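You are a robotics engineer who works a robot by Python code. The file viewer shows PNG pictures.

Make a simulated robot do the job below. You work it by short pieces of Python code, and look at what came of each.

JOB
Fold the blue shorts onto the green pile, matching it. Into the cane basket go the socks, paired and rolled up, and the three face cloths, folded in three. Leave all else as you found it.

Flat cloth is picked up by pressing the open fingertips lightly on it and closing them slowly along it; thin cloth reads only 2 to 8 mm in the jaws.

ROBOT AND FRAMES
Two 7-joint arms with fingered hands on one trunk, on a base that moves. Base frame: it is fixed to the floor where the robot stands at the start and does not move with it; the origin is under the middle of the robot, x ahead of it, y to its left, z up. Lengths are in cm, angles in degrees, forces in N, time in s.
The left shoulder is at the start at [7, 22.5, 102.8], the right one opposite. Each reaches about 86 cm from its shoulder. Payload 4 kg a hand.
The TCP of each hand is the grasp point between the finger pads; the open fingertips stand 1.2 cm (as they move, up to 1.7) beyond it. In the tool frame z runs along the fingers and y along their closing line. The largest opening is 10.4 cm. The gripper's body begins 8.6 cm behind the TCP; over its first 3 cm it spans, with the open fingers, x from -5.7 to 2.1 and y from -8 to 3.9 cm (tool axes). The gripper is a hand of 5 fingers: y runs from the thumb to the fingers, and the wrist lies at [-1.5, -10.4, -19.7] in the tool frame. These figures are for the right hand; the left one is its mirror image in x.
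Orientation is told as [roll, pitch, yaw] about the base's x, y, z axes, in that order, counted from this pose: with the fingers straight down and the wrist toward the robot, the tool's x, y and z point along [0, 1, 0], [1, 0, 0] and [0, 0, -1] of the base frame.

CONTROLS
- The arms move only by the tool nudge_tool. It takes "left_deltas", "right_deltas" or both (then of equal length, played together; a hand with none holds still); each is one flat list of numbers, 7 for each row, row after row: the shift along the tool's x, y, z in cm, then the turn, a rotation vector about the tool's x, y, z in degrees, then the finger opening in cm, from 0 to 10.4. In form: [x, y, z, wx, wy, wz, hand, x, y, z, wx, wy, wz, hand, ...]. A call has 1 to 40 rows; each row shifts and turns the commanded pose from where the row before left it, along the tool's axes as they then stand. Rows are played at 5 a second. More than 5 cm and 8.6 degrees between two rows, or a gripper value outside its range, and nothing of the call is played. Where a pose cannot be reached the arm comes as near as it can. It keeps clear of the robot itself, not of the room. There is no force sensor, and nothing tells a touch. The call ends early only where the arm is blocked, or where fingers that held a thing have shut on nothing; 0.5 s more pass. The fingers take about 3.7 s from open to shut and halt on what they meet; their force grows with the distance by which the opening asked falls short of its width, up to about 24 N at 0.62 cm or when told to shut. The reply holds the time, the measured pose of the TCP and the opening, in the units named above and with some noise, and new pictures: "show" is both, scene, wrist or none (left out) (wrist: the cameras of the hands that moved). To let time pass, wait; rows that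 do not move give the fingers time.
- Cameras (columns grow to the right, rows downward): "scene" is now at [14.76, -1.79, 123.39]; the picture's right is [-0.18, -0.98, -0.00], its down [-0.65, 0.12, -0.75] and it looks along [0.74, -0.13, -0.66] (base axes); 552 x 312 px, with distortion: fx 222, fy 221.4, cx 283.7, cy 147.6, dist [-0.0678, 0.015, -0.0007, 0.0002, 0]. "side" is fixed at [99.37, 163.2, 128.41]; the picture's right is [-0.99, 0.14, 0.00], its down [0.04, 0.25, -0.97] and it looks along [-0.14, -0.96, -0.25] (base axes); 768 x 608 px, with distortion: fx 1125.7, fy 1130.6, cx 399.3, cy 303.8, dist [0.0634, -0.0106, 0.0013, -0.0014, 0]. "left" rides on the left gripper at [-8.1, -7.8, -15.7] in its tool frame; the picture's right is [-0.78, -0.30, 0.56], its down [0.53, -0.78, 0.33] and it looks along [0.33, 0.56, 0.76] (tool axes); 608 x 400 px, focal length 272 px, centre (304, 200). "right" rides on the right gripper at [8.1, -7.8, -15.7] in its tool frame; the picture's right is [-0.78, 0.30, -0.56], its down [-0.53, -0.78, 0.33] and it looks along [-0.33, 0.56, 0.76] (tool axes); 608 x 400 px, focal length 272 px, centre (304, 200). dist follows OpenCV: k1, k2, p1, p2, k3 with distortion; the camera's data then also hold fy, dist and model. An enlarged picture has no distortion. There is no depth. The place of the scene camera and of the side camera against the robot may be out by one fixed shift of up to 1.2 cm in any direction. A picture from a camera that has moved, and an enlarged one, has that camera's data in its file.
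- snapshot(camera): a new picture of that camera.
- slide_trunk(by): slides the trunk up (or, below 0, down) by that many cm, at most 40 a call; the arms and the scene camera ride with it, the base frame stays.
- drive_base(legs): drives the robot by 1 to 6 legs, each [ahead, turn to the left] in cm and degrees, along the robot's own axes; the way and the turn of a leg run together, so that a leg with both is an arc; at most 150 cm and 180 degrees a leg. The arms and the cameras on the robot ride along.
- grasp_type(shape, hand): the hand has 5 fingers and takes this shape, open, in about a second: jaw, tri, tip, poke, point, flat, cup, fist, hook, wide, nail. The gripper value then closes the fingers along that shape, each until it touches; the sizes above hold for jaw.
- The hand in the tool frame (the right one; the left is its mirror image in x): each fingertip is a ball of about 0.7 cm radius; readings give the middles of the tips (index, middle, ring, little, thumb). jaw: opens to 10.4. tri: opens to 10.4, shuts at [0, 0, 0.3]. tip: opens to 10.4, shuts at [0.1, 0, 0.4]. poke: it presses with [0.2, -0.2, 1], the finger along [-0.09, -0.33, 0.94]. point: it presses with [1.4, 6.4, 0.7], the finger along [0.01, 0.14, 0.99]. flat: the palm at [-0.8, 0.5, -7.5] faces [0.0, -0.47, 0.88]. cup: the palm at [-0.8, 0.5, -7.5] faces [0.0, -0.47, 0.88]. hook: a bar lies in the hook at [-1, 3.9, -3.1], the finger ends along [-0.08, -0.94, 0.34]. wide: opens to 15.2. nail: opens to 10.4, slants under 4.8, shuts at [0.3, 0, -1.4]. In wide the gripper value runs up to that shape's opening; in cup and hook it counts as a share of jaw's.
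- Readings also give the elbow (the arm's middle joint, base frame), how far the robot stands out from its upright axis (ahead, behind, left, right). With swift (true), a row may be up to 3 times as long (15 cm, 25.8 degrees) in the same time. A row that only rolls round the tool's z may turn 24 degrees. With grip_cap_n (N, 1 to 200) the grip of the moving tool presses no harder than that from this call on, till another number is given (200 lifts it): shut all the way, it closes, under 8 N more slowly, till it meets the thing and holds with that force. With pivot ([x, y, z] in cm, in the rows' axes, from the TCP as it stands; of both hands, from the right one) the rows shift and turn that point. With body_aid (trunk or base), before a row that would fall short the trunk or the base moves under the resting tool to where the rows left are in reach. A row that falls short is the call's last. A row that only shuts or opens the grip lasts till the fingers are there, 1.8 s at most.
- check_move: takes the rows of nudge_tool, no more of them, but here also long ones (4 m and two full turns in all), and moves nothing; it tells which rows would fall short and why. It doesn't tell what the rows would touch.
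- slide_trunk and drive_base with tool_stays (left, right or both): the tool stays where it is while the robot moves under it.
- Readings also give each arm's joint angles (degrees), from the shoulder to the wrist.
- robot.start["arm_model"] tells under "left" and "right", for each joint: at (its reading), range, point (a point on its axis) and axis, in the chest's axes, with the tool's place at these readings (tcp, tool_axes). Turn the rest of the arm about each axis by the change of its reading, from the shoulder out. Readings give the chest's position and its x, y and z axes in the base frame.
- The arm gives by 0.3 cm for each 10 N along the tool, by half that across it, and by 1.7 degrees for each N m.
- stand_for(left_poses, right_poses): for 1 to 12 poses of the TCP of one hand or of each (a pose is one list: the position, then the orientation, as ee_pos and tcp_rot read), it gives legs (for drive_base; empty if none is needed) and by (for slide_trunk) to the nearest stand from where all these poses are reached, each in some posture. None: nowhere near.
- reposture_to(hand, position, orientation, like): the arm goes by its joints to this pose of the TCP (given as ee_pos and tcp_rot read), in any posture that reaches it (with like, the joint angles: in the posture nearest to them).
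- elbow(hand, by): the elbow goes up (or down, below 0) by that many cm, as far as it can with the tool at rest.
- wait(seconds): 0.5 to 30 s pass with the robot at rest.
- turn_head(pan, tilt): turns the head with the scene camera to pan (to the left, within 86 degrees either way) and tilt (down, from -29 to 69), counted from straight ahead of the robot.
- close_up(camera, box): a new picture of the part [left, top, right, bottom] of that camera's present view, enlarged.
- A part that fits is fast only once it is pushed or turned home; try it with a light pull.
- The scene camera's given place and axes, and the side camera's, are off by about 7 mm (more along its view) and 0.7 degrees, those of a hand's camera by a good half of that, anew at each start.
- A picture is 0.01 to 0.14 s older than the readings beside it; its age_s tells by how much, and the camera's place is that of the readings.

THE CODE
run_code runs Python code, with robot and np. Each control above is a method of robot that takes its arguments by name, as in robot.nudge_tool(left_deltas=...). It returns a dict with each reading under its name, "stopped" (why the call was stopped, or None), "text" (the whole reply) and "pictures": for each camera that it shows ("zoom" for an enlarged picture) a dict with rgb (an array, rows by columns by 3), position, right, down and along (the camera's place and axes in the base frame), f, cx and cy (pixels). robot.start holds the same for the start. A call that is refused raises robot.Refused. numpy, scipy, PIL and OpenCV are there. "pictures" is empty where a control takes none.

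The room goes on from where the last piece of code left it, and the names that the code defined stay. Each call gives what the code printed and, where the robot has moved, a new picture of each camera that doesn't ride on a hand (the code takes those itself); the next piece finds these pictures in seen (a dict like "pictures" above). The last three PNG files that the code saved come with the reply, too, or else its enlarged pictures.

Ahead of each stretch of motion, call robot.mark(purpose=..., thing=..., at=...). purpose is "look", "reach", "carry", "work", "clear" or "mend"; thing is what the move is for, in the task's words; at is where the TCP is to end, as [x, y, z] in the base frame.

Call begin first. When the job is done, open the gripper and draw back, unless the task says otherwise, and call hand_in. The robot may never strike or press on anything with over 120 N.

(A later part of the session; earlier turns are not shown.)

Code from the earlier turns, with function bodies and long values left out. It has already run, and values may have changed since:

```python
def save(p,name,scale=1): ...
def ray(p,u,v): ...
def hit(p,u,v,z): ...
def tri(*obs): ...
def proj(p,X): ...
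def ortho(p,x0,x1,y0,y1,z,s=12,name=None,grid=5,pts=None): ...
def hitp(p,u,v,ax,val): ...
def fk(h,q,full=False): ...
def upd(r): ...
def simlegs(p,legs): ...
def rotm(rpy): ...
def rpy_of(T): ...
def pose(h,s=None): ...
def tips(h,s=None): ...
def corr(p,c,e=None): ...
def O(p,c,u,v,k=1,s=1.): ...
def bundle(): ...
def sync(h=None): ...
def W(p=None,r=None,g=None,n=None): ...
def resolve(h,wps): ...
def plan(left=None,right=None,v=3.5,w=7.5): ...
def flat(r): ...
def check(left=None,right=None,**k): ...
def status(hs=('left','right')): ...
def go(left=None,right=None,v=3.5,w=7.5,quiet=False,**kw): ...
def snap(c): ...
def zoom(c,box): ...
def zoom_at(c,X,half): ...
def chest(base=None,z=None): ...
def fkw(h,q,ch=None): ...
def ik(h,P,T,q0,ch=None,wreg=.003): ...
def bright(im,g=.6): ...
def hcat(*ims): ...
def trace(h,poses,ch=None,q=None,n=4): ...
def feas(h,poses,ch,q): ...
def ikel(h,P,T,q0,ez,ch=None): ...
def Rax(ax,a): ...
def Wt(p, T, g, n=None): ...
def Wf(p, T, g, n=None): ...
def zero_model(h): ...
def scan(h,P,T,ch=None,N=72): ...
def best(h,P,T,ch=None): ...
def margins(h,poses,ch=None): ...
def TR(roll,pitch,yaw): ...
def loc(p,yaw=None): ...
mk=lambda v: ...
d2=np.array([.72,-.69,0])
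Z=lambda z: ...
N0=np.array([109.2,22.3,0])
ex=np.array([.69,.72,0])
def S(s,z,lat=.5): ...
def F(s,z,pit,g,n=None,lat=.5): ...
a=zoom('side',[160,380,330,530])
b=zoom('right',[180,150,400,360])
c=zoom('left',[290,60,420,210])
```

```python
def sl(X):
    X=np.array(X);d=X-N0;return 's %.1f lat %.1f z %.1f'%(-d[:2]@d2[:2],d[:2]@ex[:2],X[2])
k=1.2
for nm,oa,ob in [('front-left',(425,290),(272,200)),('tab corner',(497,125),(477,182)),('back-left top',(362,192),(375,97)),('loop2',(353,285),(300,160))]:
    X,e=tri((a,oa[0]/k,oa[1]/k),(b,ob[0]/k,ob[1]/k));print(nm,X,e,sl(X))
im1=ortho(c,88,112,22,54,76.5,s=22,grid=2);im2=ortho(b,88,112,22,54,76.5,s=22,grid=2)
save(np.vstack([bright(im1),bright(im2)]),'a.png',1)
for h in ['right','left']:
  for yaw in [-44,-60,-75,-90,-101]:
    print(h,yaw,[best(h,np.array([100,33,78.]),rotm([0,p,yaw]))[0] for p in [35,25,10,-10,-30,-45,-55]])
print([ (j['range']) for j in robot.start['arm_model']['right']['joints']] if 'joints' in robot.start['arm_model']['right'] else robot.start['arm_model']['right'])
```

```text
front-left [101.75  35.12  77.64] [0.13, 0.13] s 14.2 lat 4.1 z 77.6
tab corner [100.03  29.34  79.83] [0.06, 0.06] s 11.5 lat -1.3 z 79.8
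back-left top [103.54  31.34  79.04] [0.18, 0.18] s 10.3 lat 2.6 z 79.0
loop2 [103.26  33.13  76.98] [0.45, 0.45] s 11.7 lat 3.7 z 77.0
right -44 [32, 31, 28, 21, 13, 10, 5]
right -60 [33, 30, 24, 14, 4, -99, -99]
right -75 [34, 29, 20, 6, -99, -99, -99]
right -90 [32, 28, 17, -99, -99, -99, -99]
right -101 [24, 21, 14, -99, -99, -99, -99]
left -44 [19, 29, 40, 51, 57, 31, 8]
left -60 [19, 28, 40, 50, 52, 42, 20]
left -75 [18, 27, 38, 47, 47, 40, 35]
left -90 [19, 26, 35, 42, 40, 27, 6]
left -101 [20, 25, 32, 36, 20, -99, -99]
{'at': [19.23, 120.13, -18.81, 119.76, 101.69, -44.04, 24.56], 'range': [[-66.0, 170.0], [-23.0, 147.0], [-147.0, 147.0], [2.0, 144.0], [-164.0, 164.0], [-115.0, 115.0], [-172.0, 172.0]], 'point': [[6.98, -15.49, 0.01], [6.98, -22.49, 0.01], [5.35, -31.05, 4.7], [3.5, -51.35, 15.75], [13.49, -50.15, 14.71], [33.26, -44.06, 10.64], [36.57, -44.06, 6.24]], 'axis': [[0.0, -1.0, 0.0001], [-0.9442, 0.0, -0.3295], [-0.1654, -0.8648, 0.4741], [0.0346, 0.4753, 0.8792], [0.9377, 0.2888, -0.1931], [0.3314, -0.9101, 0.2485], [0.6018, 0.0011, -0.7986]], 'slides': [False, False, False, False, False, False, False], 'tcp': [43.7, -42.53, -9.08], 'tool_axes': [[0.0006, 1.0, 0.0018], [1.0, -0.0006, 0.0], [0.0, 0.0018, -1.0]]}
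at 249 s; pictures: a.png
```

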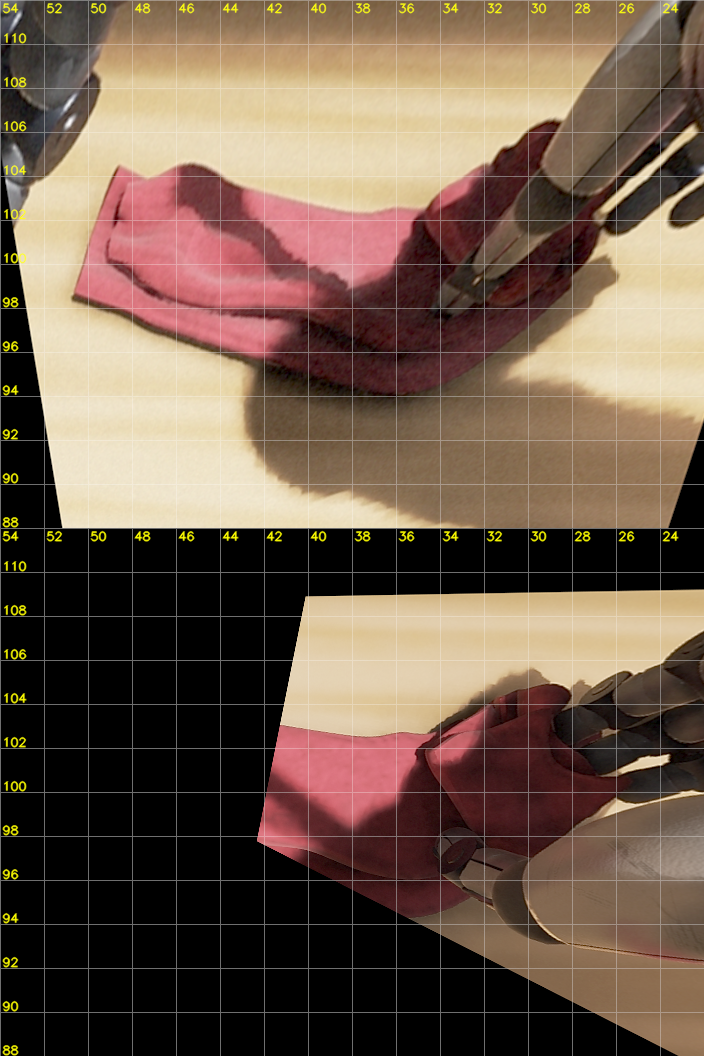

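```python
P,T=pose('right')
R=[W(P+Z(4.5),None,5.5,2),W([92,18,92],[0,-10,-24],6),W([85,3,97],[0,-10,0],6)]
L=[W(None,None,3.3,2),W([86,57,93],[0,-4,-46],4.5),W([98.5,33.5,85],[0,16,-48],6.3)]
r=check(left=L,right=R)
if 'short' not in r['text']:
    robot.mark(purpose='reach',thing='socks',at=[98.5,33.5,85])
    go(left=L,right=R)
    a=zoom('side',[160,380,330,530]); save(bright(a['rgb']),'a.png',1.1)
    b=zoom_at('left',[101,33,77.5],11); save(bright(b['rgb']),'b.png',1.3)
    c=zoom_at('scene',[101,35,77.5],16); save(bright(c['rgb']),'c.png',1.3)
```

```text
16 rows: every row is in reach
left fingertips at the last pose, as now bent (base frame): [[99.5, 31.6, 84.0], [100.8, 32.7, 84.0], [102.1, 33.7, 84.3], [103.6, 34.2, 85.4], [96.8, 35.4, 85.4]]
right fingertips at the last pose, as now bent (base frame): [[87.8, 3.7, 97.1], [87.8, 2.0, 97.1], [87.8, 0.4, 97.5], [87.8, -1.2, 98.7], [81.9, 3.2, 96.2]]
left pos [98.47 33.65 84.93] rot [0.1, 15.9, -48.1] w 6.27 err [-0.03  0.15 -0.07] 0.2 q [70.3, 16.3, -73.8, 77.9, 66.3, -74.9, 7.8] elb [77.5, 62.5, 104.4]
   tips [[-0.68, 3.84, 0.45], [1.1, 3.86, 0.38], [2.85, 3.87, -0.04], [4.33, 4.11, -1.19], [-0.02, -3.95, 0.26]] low z [82.74 82.81 83.21 84.26 85.06]
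right pos [85.09  3.22 97.  ] rot [0.0, -9.6, -0.2] w 5.87 err [0.09 0.22 0.  ] 0.4 q [74.9, 87.2, -74.6, 143.8, 47.9, -68.3, 66.8] elb [53.5, -23.7, 114.3]
   tips [[0.59, 3.67, 0.44], [-1.07, 3.67, 0.4], [-2.79, 3.73, 0.03], [-4.3, 3.92, -1.24], [-0.1, -3.79, 0.31]] low z [96.48 96.52 96.89 98.18 95.36]
t 252.6 base [41.19, 31.28, 1.7] chest z 114.71
at 253 s; pictures: scene, side, a.png, b.png, c.png
```

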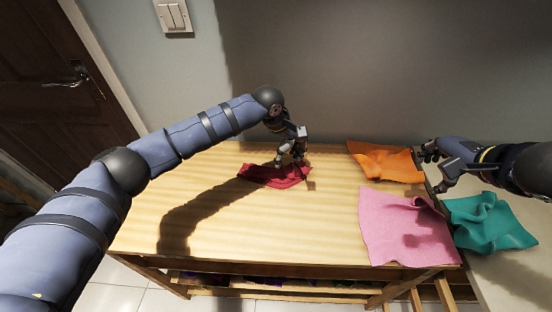

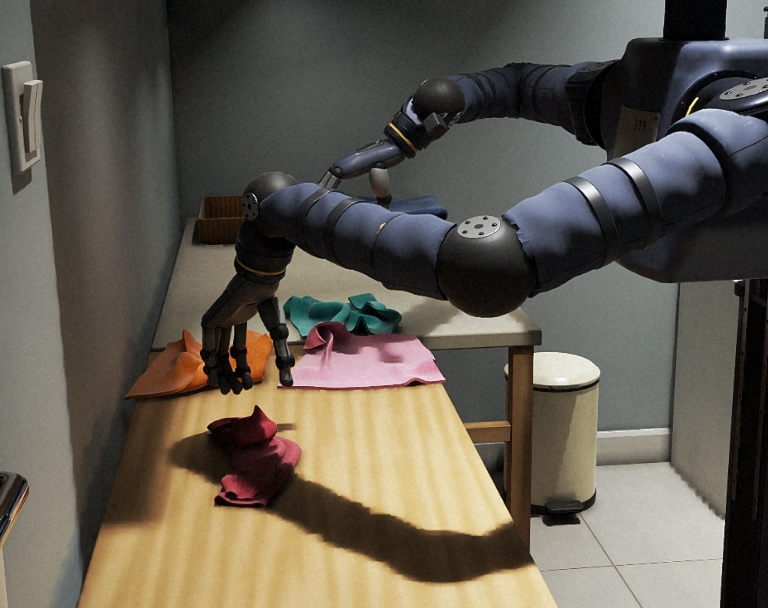

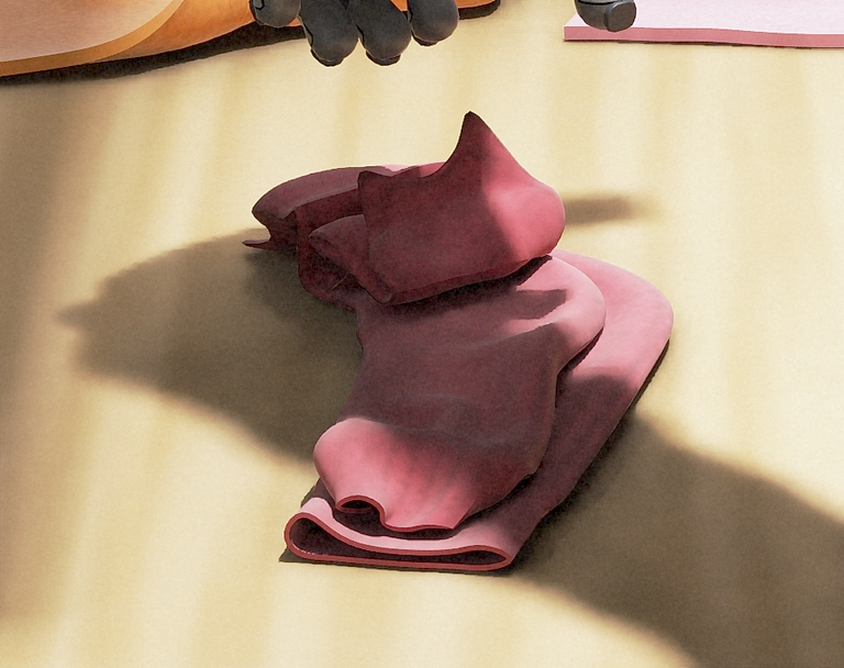

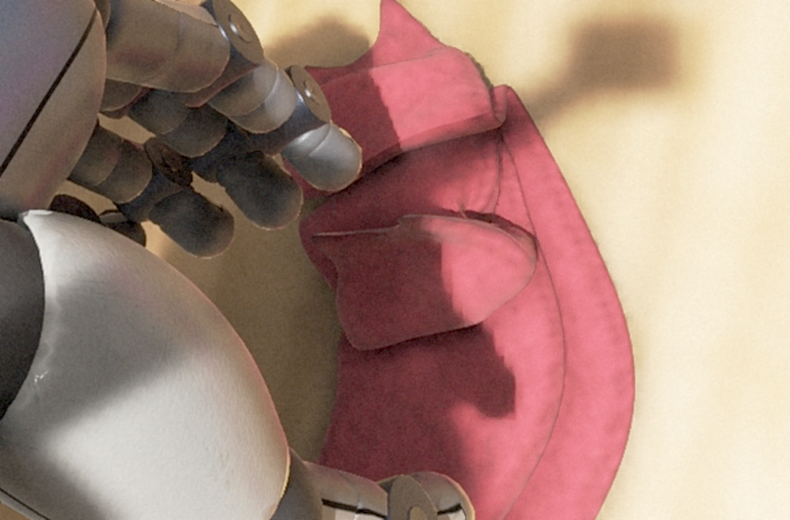

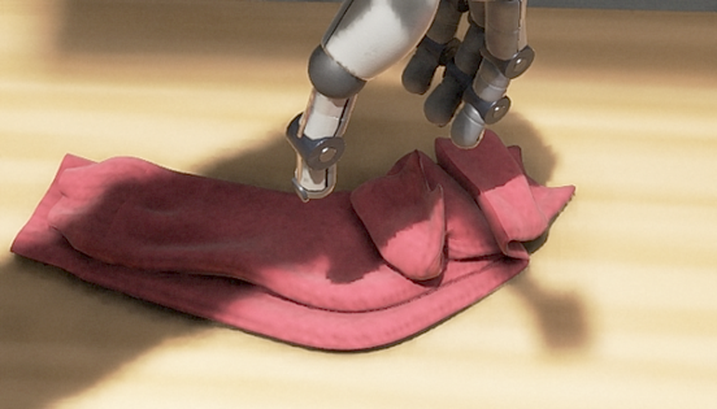

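```python
b2=zoom_at('left',[102,29.5,77.5],9); save(bright(b2['rgb']),'b.png',1.4)
c2=zoom_at('scene',[102,30,77.5],9); 
d2_=zoom_at('right',[102,30,77.5],9); save(bright(d2_['rgb']),'c.png',1.4)
im1=ortho(c,92,112,20,52,76.5,s=26,grid=2);im2=ortho(b2,92,112,20,52,76.5,s=26,grid=2)
save(np.vstack([bright(im1),bright(im2)]),'a.png',1)
for nm,oa,ob,oc in [('upper tab tip',(470,112),(400,216),(418,150)),('lower toe left',(243,242),(308,68),(520,147)),('upper front-left',(388,303),(355,347),(352,195))]:
    X,e=tri((a,oa[0]/1.1,oa[1]/1.1),(b,ob[0]/1.3,ob[1]/1.3),(c,oc[0]/1.3,oc[1]/1.3));print(nm,X,e,sl(X))
for nm,ob,oc in [('lower toe right',(383,-3),(575,186)),('pleat right',(500,122),(512,252)),('bottom fold right',(510,88),(527,262)),('upper right',(535,258),(432,280))]:
    X,e=tri((b,ob[0]/1.3,ob[1]/1.3),(c,oc[0]/1.3,oc[1]/1.3));print(nm,X,e,sl(X))
```

```text
upper tab tip [99.87 32.21 81.33] [0.52, 0.7, 0.98] s 13.6 lat 0.7 z 81.3
lower toe left [106.02  27.89  75.84] [0.04, 0.1, 0.06] s 6.1 lat 1.8 z 75.8
upper front-left [102.01  35.62  76.87] [0.08, 0.02, 0.07] s 14.4 lat 4.6 z 76.9
lower toe right [103.87  25.43  75.75] [0.04, 0.04] s 6.0 lat -1.4 z 75.8
pleat right [99.07 28.61 76.94] [0.15, 0.15] s 11.6 lat -2.4 z 76.9
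bottom fold right [99.29 27.73 75.98] [0.02, 0.02] s 10.9 lat -2.9 z 76.0
upper right [97.37 32.02 77.09] [0.09, 0.09] s 15.2 lat -1.2 z 77.1
at 253 s; pictures: b.png, c.png, a.png
```

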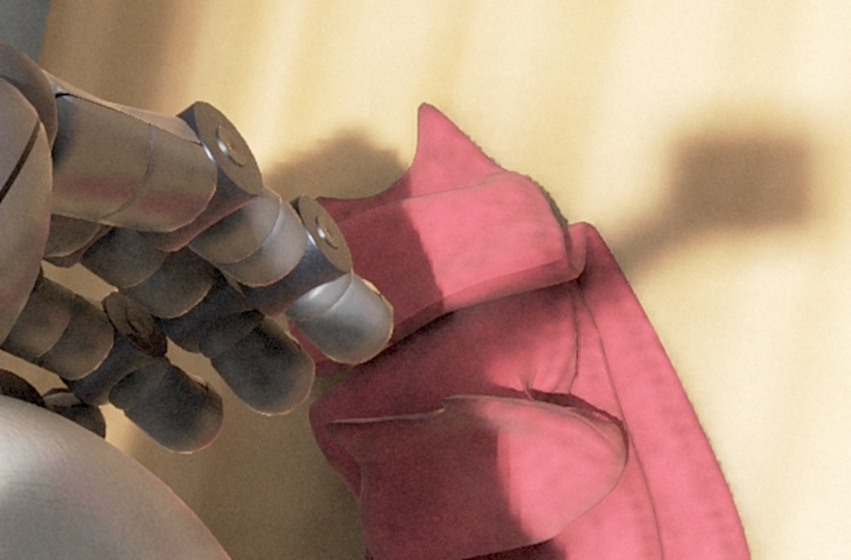

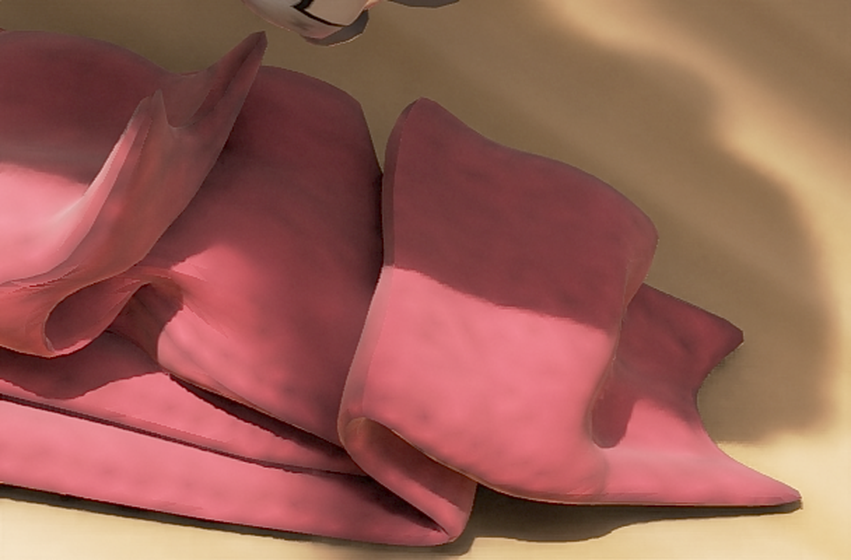

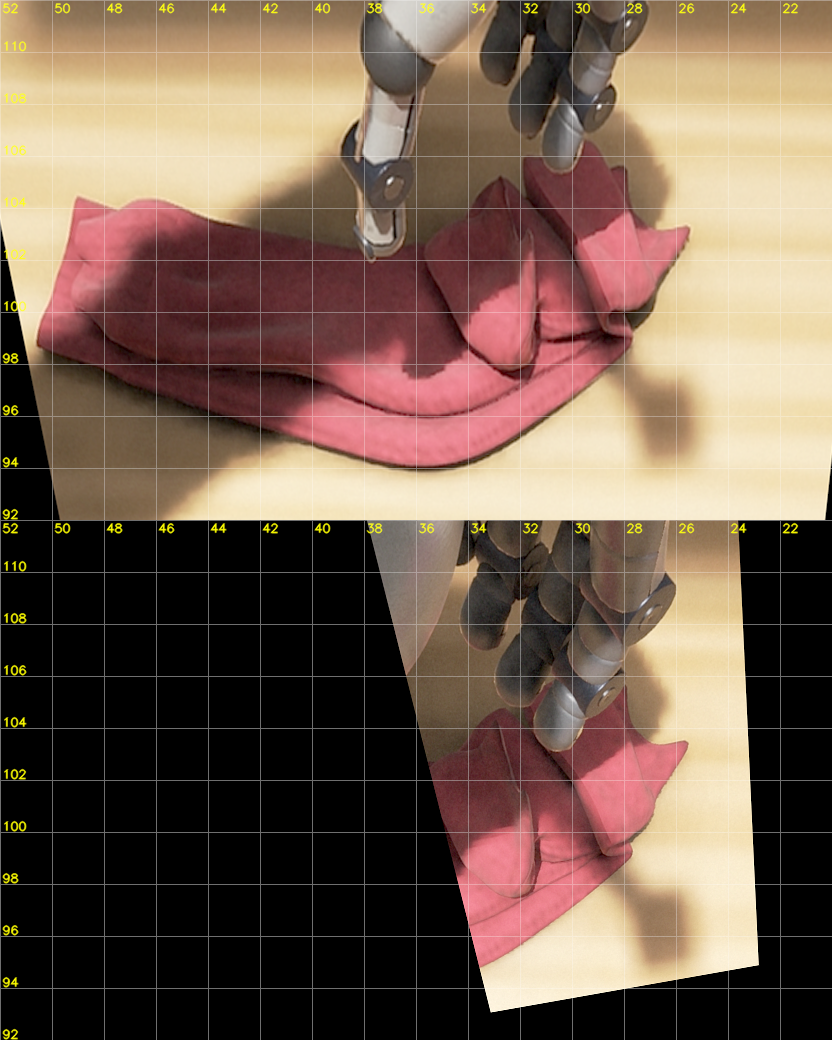

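```python
d3=zoom_at('right',[101,32,78],9); save(bright(d3['rgb']),'c.png',1.4)
for nm,oa,od in [('right spike',(470,112),(158,95)),('left spike',(362,175),(262,35)),('notch',(425,175),(185,125)),('arch back-left',(253,210),(657,235)),('arch front-left',(330,172),(420,100))]:
    X,e=tri((a,oa[0]/1.1,oa[1]/1.1),(d2_,od[0]/1.4,od[1]/1.4));print(nm,X,e,sl(X))
for nm,ob,od in [('right spike',(400,216),(158,95)),('left spike',(315,235),(262,35)),('arch back-right',(470,65),(600,470))]:
    X,e=tri((b,ob[0]/1.3,ob[1]/1.3),(d2_,od[0]/1.4,od[1]/1.4));print(nm,X,e,sl(X))
print(d2_['position'],b['position'])
```

```text
right spike [99.58 31.74 80.73] [0.02, 0.02] s 13.4 lat 0.2 z 80.7
left spike [102.57  32.8   79.48] [0.03, 0.03] s 12.0 lat 3.0 z 79.5
notch [100.8   32.35  79.15] [0.07, 0.07] s 13.0 lat 1.4 z 79.2
arch back-left [105.66  29.2   77.28] [0.01, 0.01] s 7.3 lat 2.5 z 77.3
arch front-left [103.49  31.37  79.11] [0.07, 0.07] s 10.4 lat 2.6 z 79.1
right spike [99.61 31.67 80.81] [0.06, 0.06] s 13.4 lat 0.1 z 80.8
left spike [102.38  32.61  79.75] [0.01, 0.01] s 12.0 lat 2.7 z 79.8
arch back-right [100.68  27.08  76.9 ] [0.49, 0.49] s 9.4 lat -2.4 z 76.9
[ 74.9855816   11.0716403  110.58040585] [ 90.40249967  30.92149667 101.59390067]
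at 253 s; pictures: c.png
```

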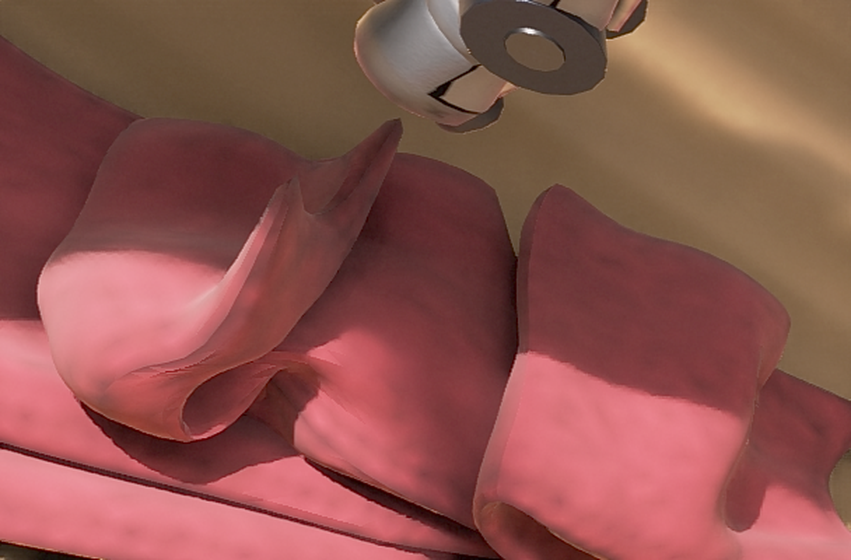

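```python
def TH(s,z,pit,g,n=None,lat=.4,yaw=-52): return Wt(S(s,z,lat),[0,pit,yaw],g,n)
L=[TH(17.6,81.0,-8,8.2,4),TH(17.2,77.6,-20,8.6,3),TH(16.4,77.2,-22,8.6,1),TH(15.2,77.2,-22,8.6,2),TH(14.1,77.6,-22,8.6,2),TH(13.1,78.3,-20,8.6,2),TH(12.2,78.9,-17,8.6,2)]
r=check(left=L)
if 'short' not in r['text']:
    robot.mark(purpose='work',thing='socks',at=list(L[-1]['p']))
    go(left=L)
    a=zoom('side',[170,375,320,520]); save(bright(a['rgb']),'a.png',1.0)
    b=zoom_at('right',[101.5,31,78],11); save(bright(b['rgb']),'b.png',1.4)
    c=zoom_at('scene',[101,33,77.5],13); save(bright(c['rgb']),'c.png',1.3)
```

```text
16 rows: every row is in reach
left fingertips at the last pose, as now bent (base frame): [[105.4, 24.0, 81.4], [106.8, 25.0, 81.4], [108.1, 26.1, 81.8], [109.2, 27.2, 83.0], [101.3, 30.2, 79.2]]
left pos [103.56  27.3   80.62] rot [0.1, -17.2, -52.1] w 8.68 err [-0.05  0.03 -0.04] 0.2 q [56.8, 18.4, -70.5, 76.2, 59.9, -35.2, -2.7] elb [74.0, 63.6, 97.8]
   tips [[-0.63, 4.98, 0.45], [1.1, 5.04, 0.44], [2.79, 4.97, -0.07], [4.2, 4.88, -1.58], [0.04, -5.06, 0.31]] low z [80.96 80.99 81.46 82.88 78.13]
t 256.2 base [41.19, 31.28, 1.7] chest z 114.69
at 256 s; pictures: scene, side, a.png, b.png, c.png
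```

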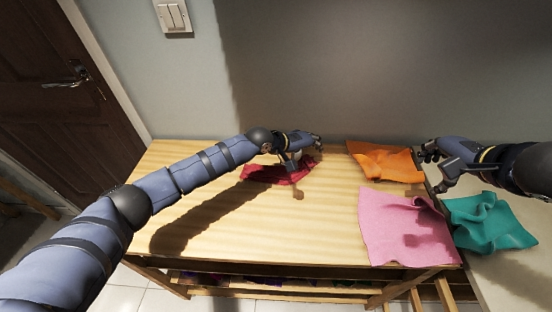

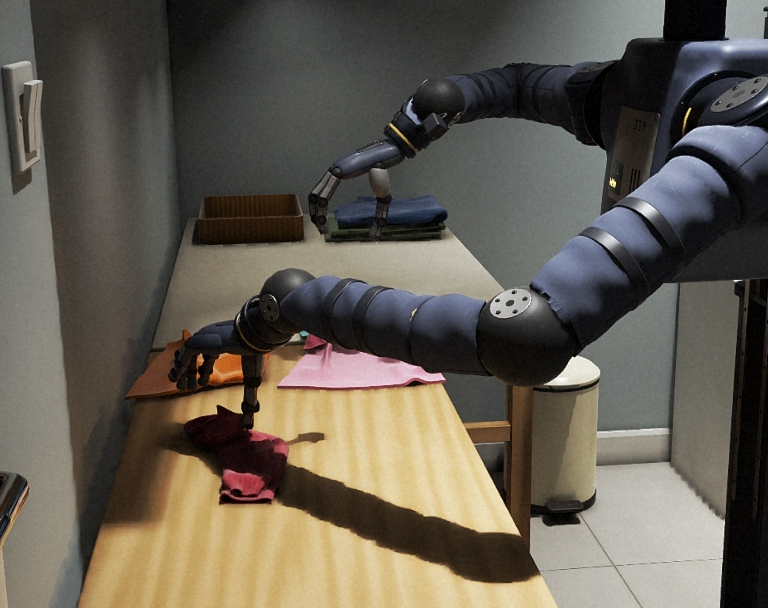

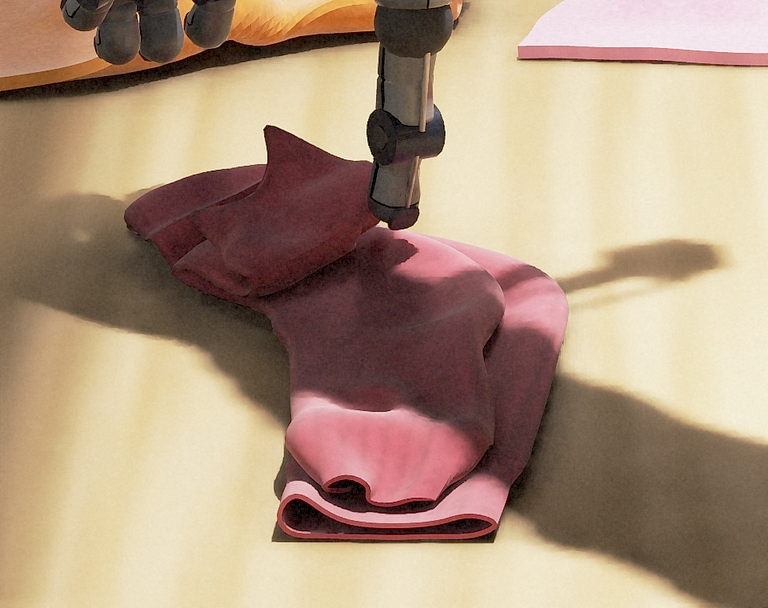

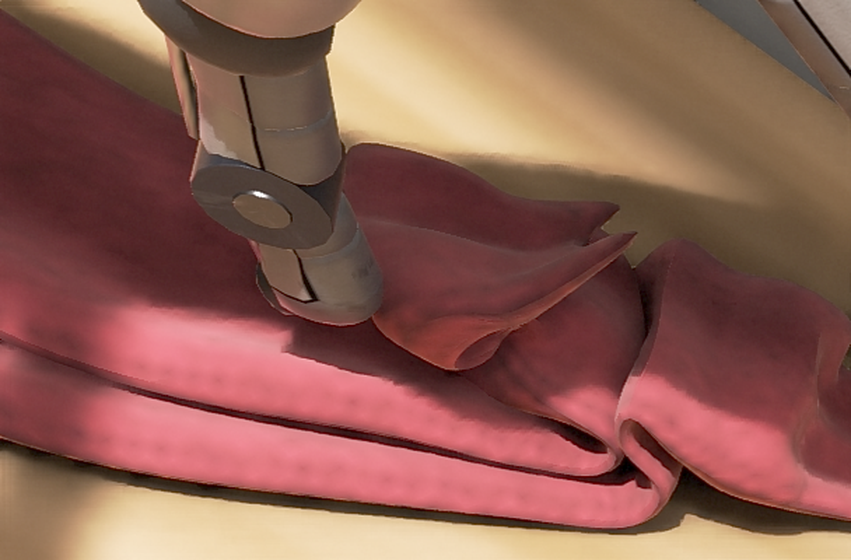

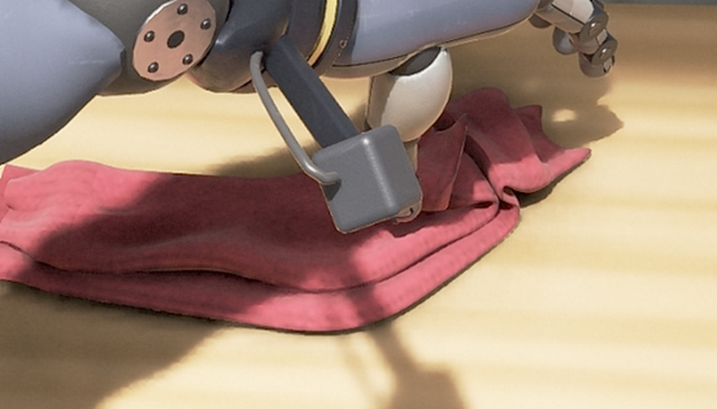

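```python
b=zoom_at('right',[103.5,28.5,77.5],13); save(bright(b['rgb']),'b.png',1.4)
d=zoom_at('left',[104,27.5,77.5],8); save(bright(d['rgb']),'c.png',1.4)
im1=ortho(c,92,114,18,50,76.3,s=24,grid=2);im2=ortho(b,92,114,18,50,76.3,s=24,grid=2)
save(np.vstack([bright(im1),bright(im2)]),'a.png',1)
```

```text
at 256 s; pictures: b.png, c.png, a.png
```

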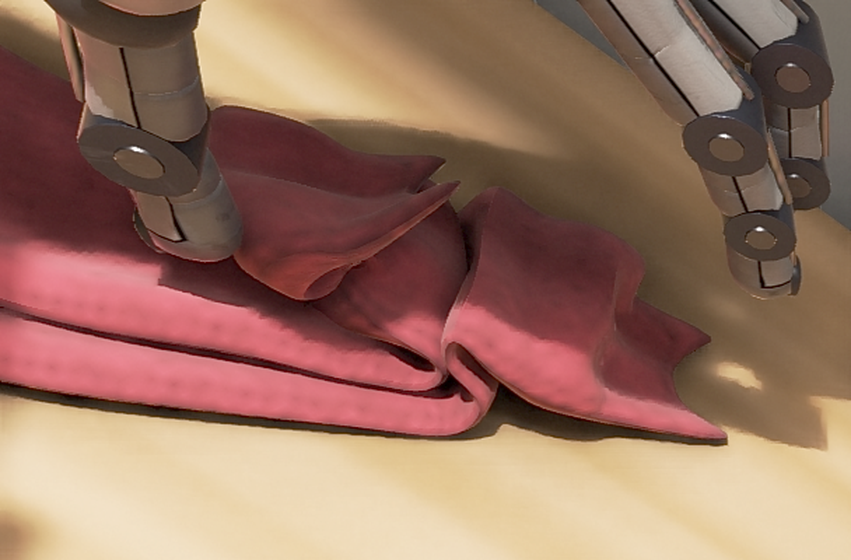

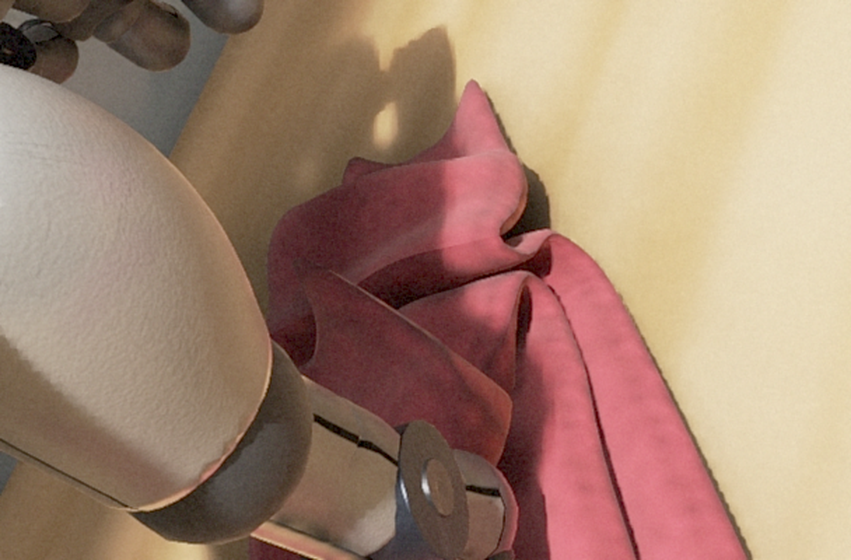

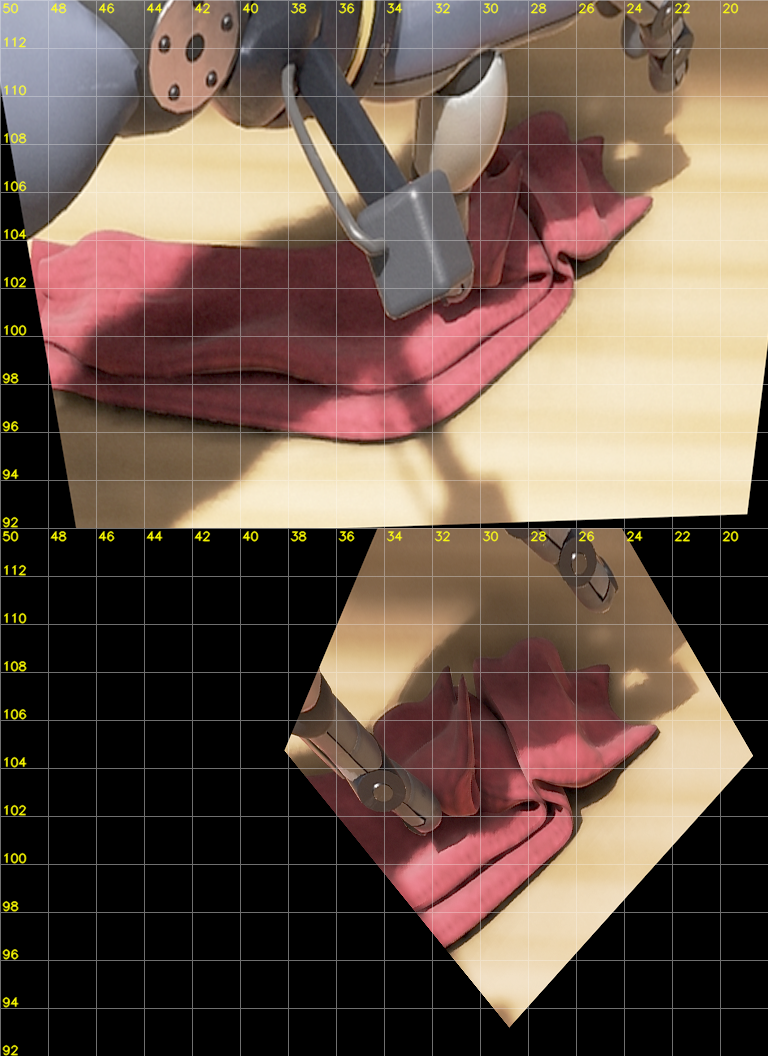

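```python
def MID(s,z,pit,g,n=None,lat=.45,yaw=-52):
    T=rotm([0,pit,yaw]);return W(S(s,z,lat)-T@np.array([0,0,.35]),T,g,n)
L=[TH(12.5,78.15,7.5,8.1,4,lat=1.0),MID(7.8,77.40,7,7.4,2),MID(8.1,77.35,8,5.0,5),MID(8.3,77.45,8,2.8,5),MID(8.3,77.6,8,.8,5),W(n=1)]
r=check(left=L)
if 'short' not in r['text']:
    robot.mark(purpose='reach',thing='socks',at=list(L[-2]['p']))
    go(left=L)
    a=zoom('side',[170,375,320,520]); save(bright(a['rgb']),'a.png',1.0)
    b=zoom_at('right',[103,28.5,78],11); save(bright(b['rgb']),'b.png',1.4)
    d=zoom_at('left',[103,28.5,78],8); save(bright(d['rgb']),'c.png',1.3)
```

```text
22 rows: every row is in reach
left fingertips at the last pose, as now bent (base frame): [[106.1, 24.1, 76.8], [107.4, 25.2, 76.8], [108.8, 26.2, 77.2], [110.0, 27.0, 78.7], [100.4, 32.4, 78.3]]
left pos [103.53  28.31  77.9 ] rot [-0.1, 7.7, -52.1] w 0.92 err [-0.03 -0.   -0.05] 0.3 q [65.9, 6.1, -75.3, 57.1, 66.8, -57.3, -6.4] elb [77.5, 56.6, 101.7]
   tips [[-0.57, 1.17, 0.41], [1.11, 1.07, 0.43], [2.71, 1.18, 0.11], [4.35, 1.39, -1.22], [-0.01, -1.31, 0.34]] low z [76.64 76.63 76.93 78.22 77.04]
t 263.0 base [41.19, 31.28, 1.7] chest z 114.69
at 263 s; pictures: scene, side, a.png, b.png, c.png
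```

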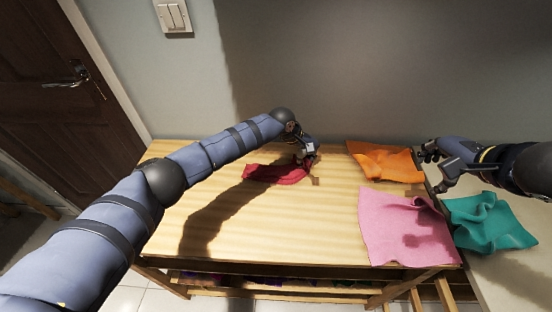

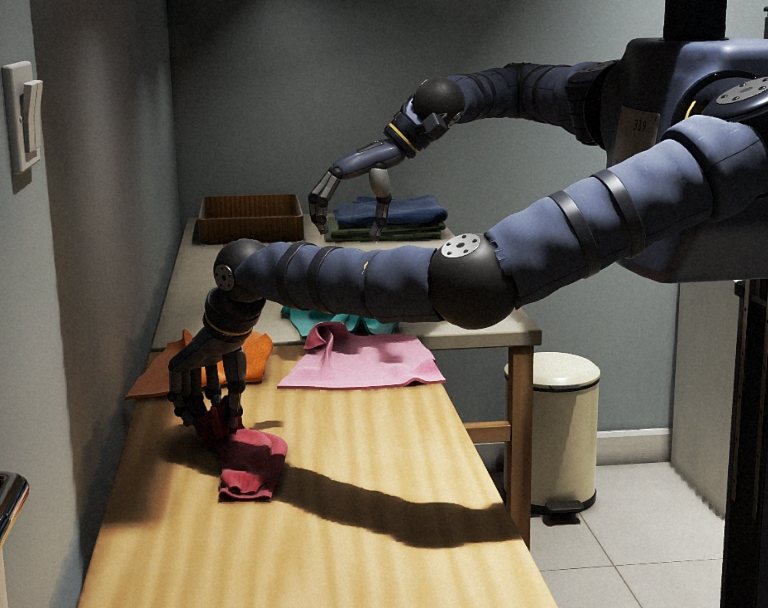

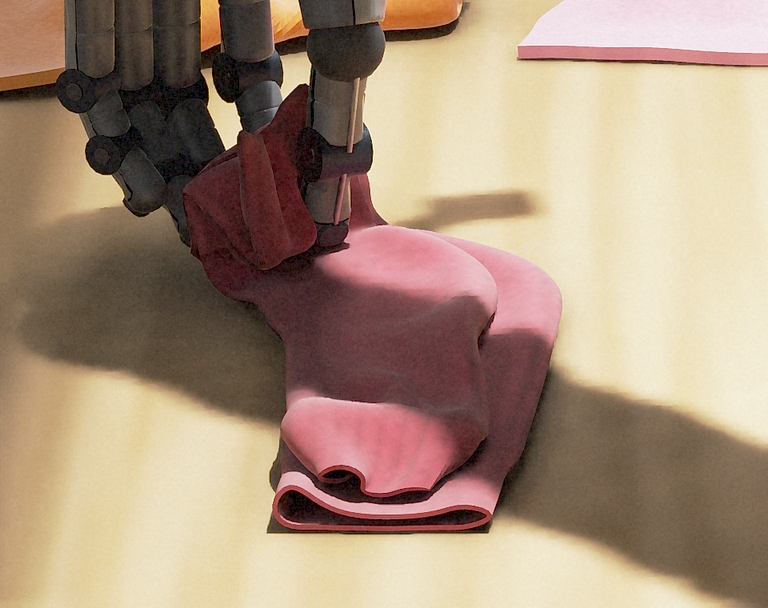

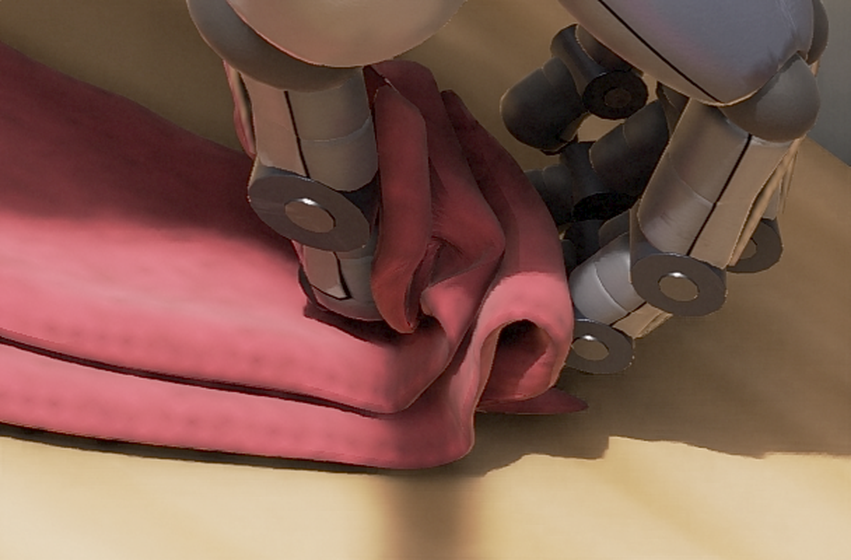

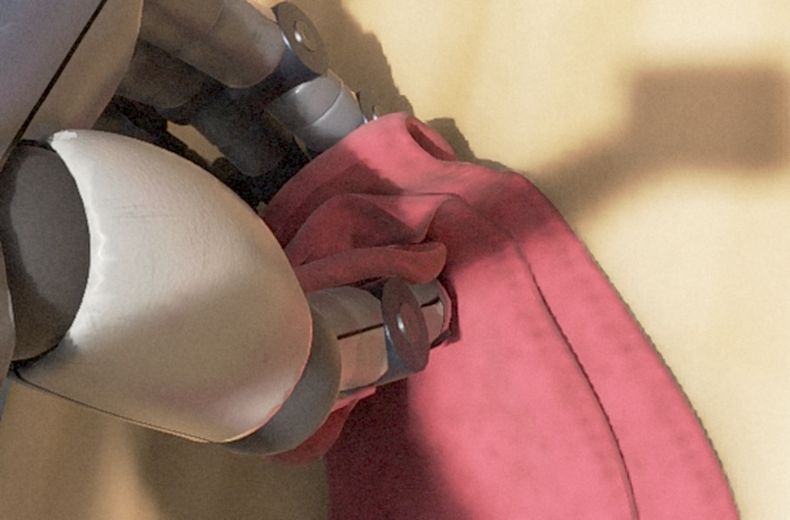

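```python
t0=tips('left')[4];print(t0)
hd=lambda a: np.array([np.cos(np.radians(a)),np.sin(np.radians(a)),0.])
def TP(p,z,pit,yaw,g,n=None): return Wt([p[0],p[1],z],[0,pit,yaw],g,n)
L=[TP(t0+.3*hd(125),78.5,-10,-57,.8,3),TP(t0+.9*hd(122),78.4,-30,-64,.8,3),TP(t0+1.7*hd(120),77.6,-47,-70,.8,3)]
r=check(left=L)
if 'short' not in r['text']:
    robot.mark(purpose='work',thing='socks',at=list(L[-1]['p']))
    go(left=L)
    a=zoom('side',[170,375,320,520]); save(bright(a['rgb']),'a.png',1.0)
    b=zoom_at('right',[102,31,78],12); save(bright(b['rgb']),'b.png',1.4)
    c=zoom_at('scene',[101,35,77.5],14); save(bright(c['rgb']),'c.png',1.3)
```

```text
[102.69620078  29.36381718  77.73860542]
9 rows: every row is in reach
left fingertips at the last pose, as now bent (base frame): [[101.8, 29.2, 79.1], [103.4, 29.8, 79.1], [104.8, 30.4, 79.4], [106.1, 31.8, 80.5], [101.7, 31.0, 77.4]]
left pos [102.01  30.29  78.59] rot [0.1, -47.1, -69.8] w 0.79 err [-0.03 -0.02 -0.06] 0.3 q [35.8, 14.3, -39.1, 60.2, 119.5, -47.3, -92.9] elb [67.2, 61.59, 89.3]
   tips [[-0.59, 1.09, 0.39], [1.11, 1.05, 0.31], [2.71, 1.18, 0.11], [4.35, 1.39, -1.22], [-0.04, -1.25, 0.27]] low z [78.42 78.45 78.68 79.74 76.79]
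t 265.5 base [41.19, 31.28, 1.7] chest z 114.6
at 266 s; pictures: scene, side, a.png, b.png, c.png
```

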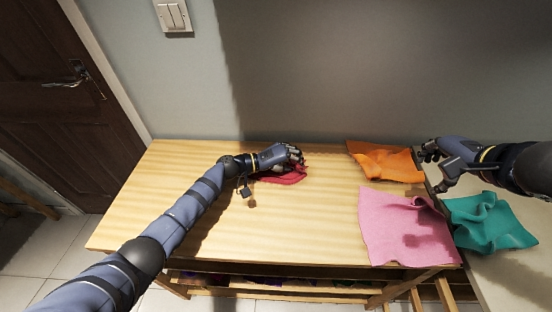

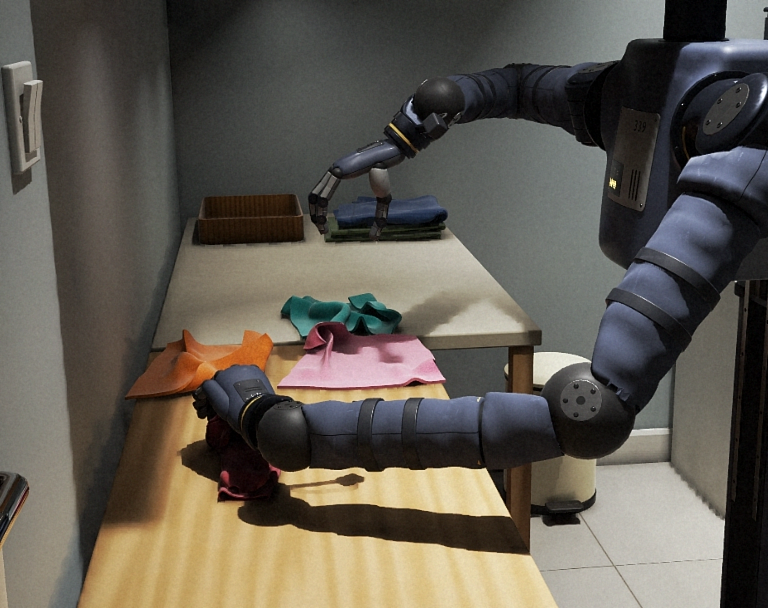

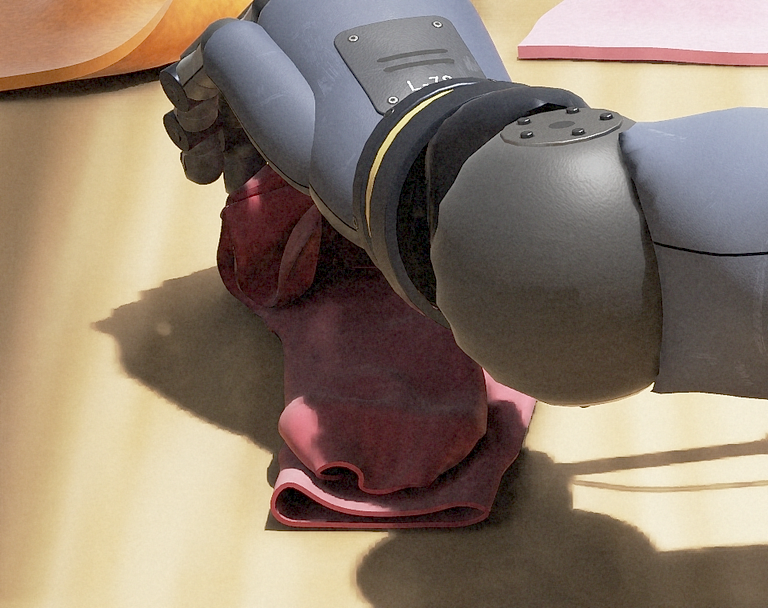

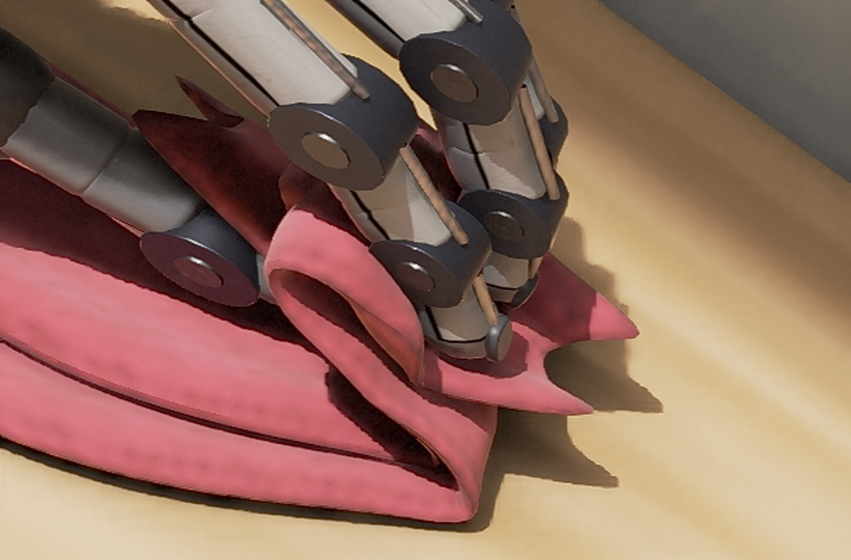

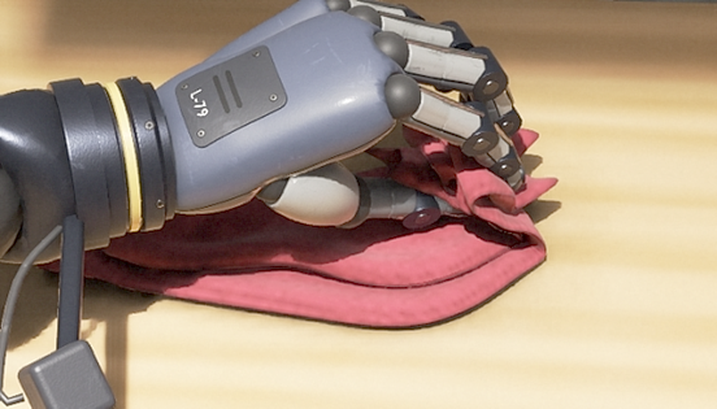

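```python
def TF(pt,pf,n=None):
    """thumb tip centre at pt, finger line at pf"""
    pt=np.array(pt,float);pf=np.array(pf,float);d=pf-pt;D=np.linalg.norm(d)
    yaw=np.degrees(np.arctan2(d[1],d[0]));pit=-np.degrees(np.arcsin(d[2]/D));T=rotm([0,pit,yaw])
    return W((pt+pf)/2-T@np.array([0,0,.35]),T,max(D-1.47,0),n)
P,T=pose('left');f0=P+T@np.array([0,1.07,.38]);t1=tips('left')[4];print(f0,t1)
O=f0*[1,1,0];u=hd(110)
def U(a,z,l=0): return O+a*u+l*np.array([u[1],-u[0],0])+Z(z)
L=[TF(U(3.7,77.55),U(.5,78.95),4),TF(U(6.7,77.8),U(1.4,78.35),5),W(n=1)]
for w_ in L[:-1]: print(w_['p'],w_['g'])
r=check(left=L)
if 'short' not in r['text']:
    robot.mark(purpose='work',thing='socks',at=list(L[-2]['p']))
    go(left=L)
    a=zoom('side',[170,375,320,520]); save(bright(a['rgb']),'a.png',1.0)
    b=zoom_at('right',[102,31,78],12); save(bright(b['rgb']),'b.png',1.4)
    c=zoom_at('left',[102,31,77.5],8); save(bright(c['rgb']),'c.png',1.3)
```

```text
[102.35824698  29.34541317  79.11514737] [101.74740088  30.8892465   77.4904795 ]
[101.59202384  31.45059394  78.57065507] 2.0228498393145964
[100.96070932  33.18511632  78.42313052] 3.858461316365168
10 rows: every row is in reach
left fingertips at the last pose, as now bent (base frame): [[100.7, 32.0, 78.1], [102.3, 32.5, 78.2], [103.9, 33.0, 78.4], [105.4, 33.5, 79.7], [100.5, 34.3, 78.0]]
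left pos [100.93  33.24  78.31] rot [0.1, -6.0, -69.9] w 3.73 err [-0.03  0.05 -0.11] 0.2 q [60.0, 21.7, -71.3, 70.8, 85.4, -49.4, -36.1] elb [74.3, 65.4, 99.5]
   tips [[-0.63, 2.63, 0.38], [1.16, 2.64, 0.41], [2.77, 2.73, 0.1], [4.25, 2.91, -1.18], [0.01, -2.74, 0.36]] low z [77.51 77.48 77.8  79.1  76.97]
t 267.8 base [41.19, 31.28, 1.7] chest z 114.66
at 268 s; pictures: scene, side, a.png, b.png, c.png
```

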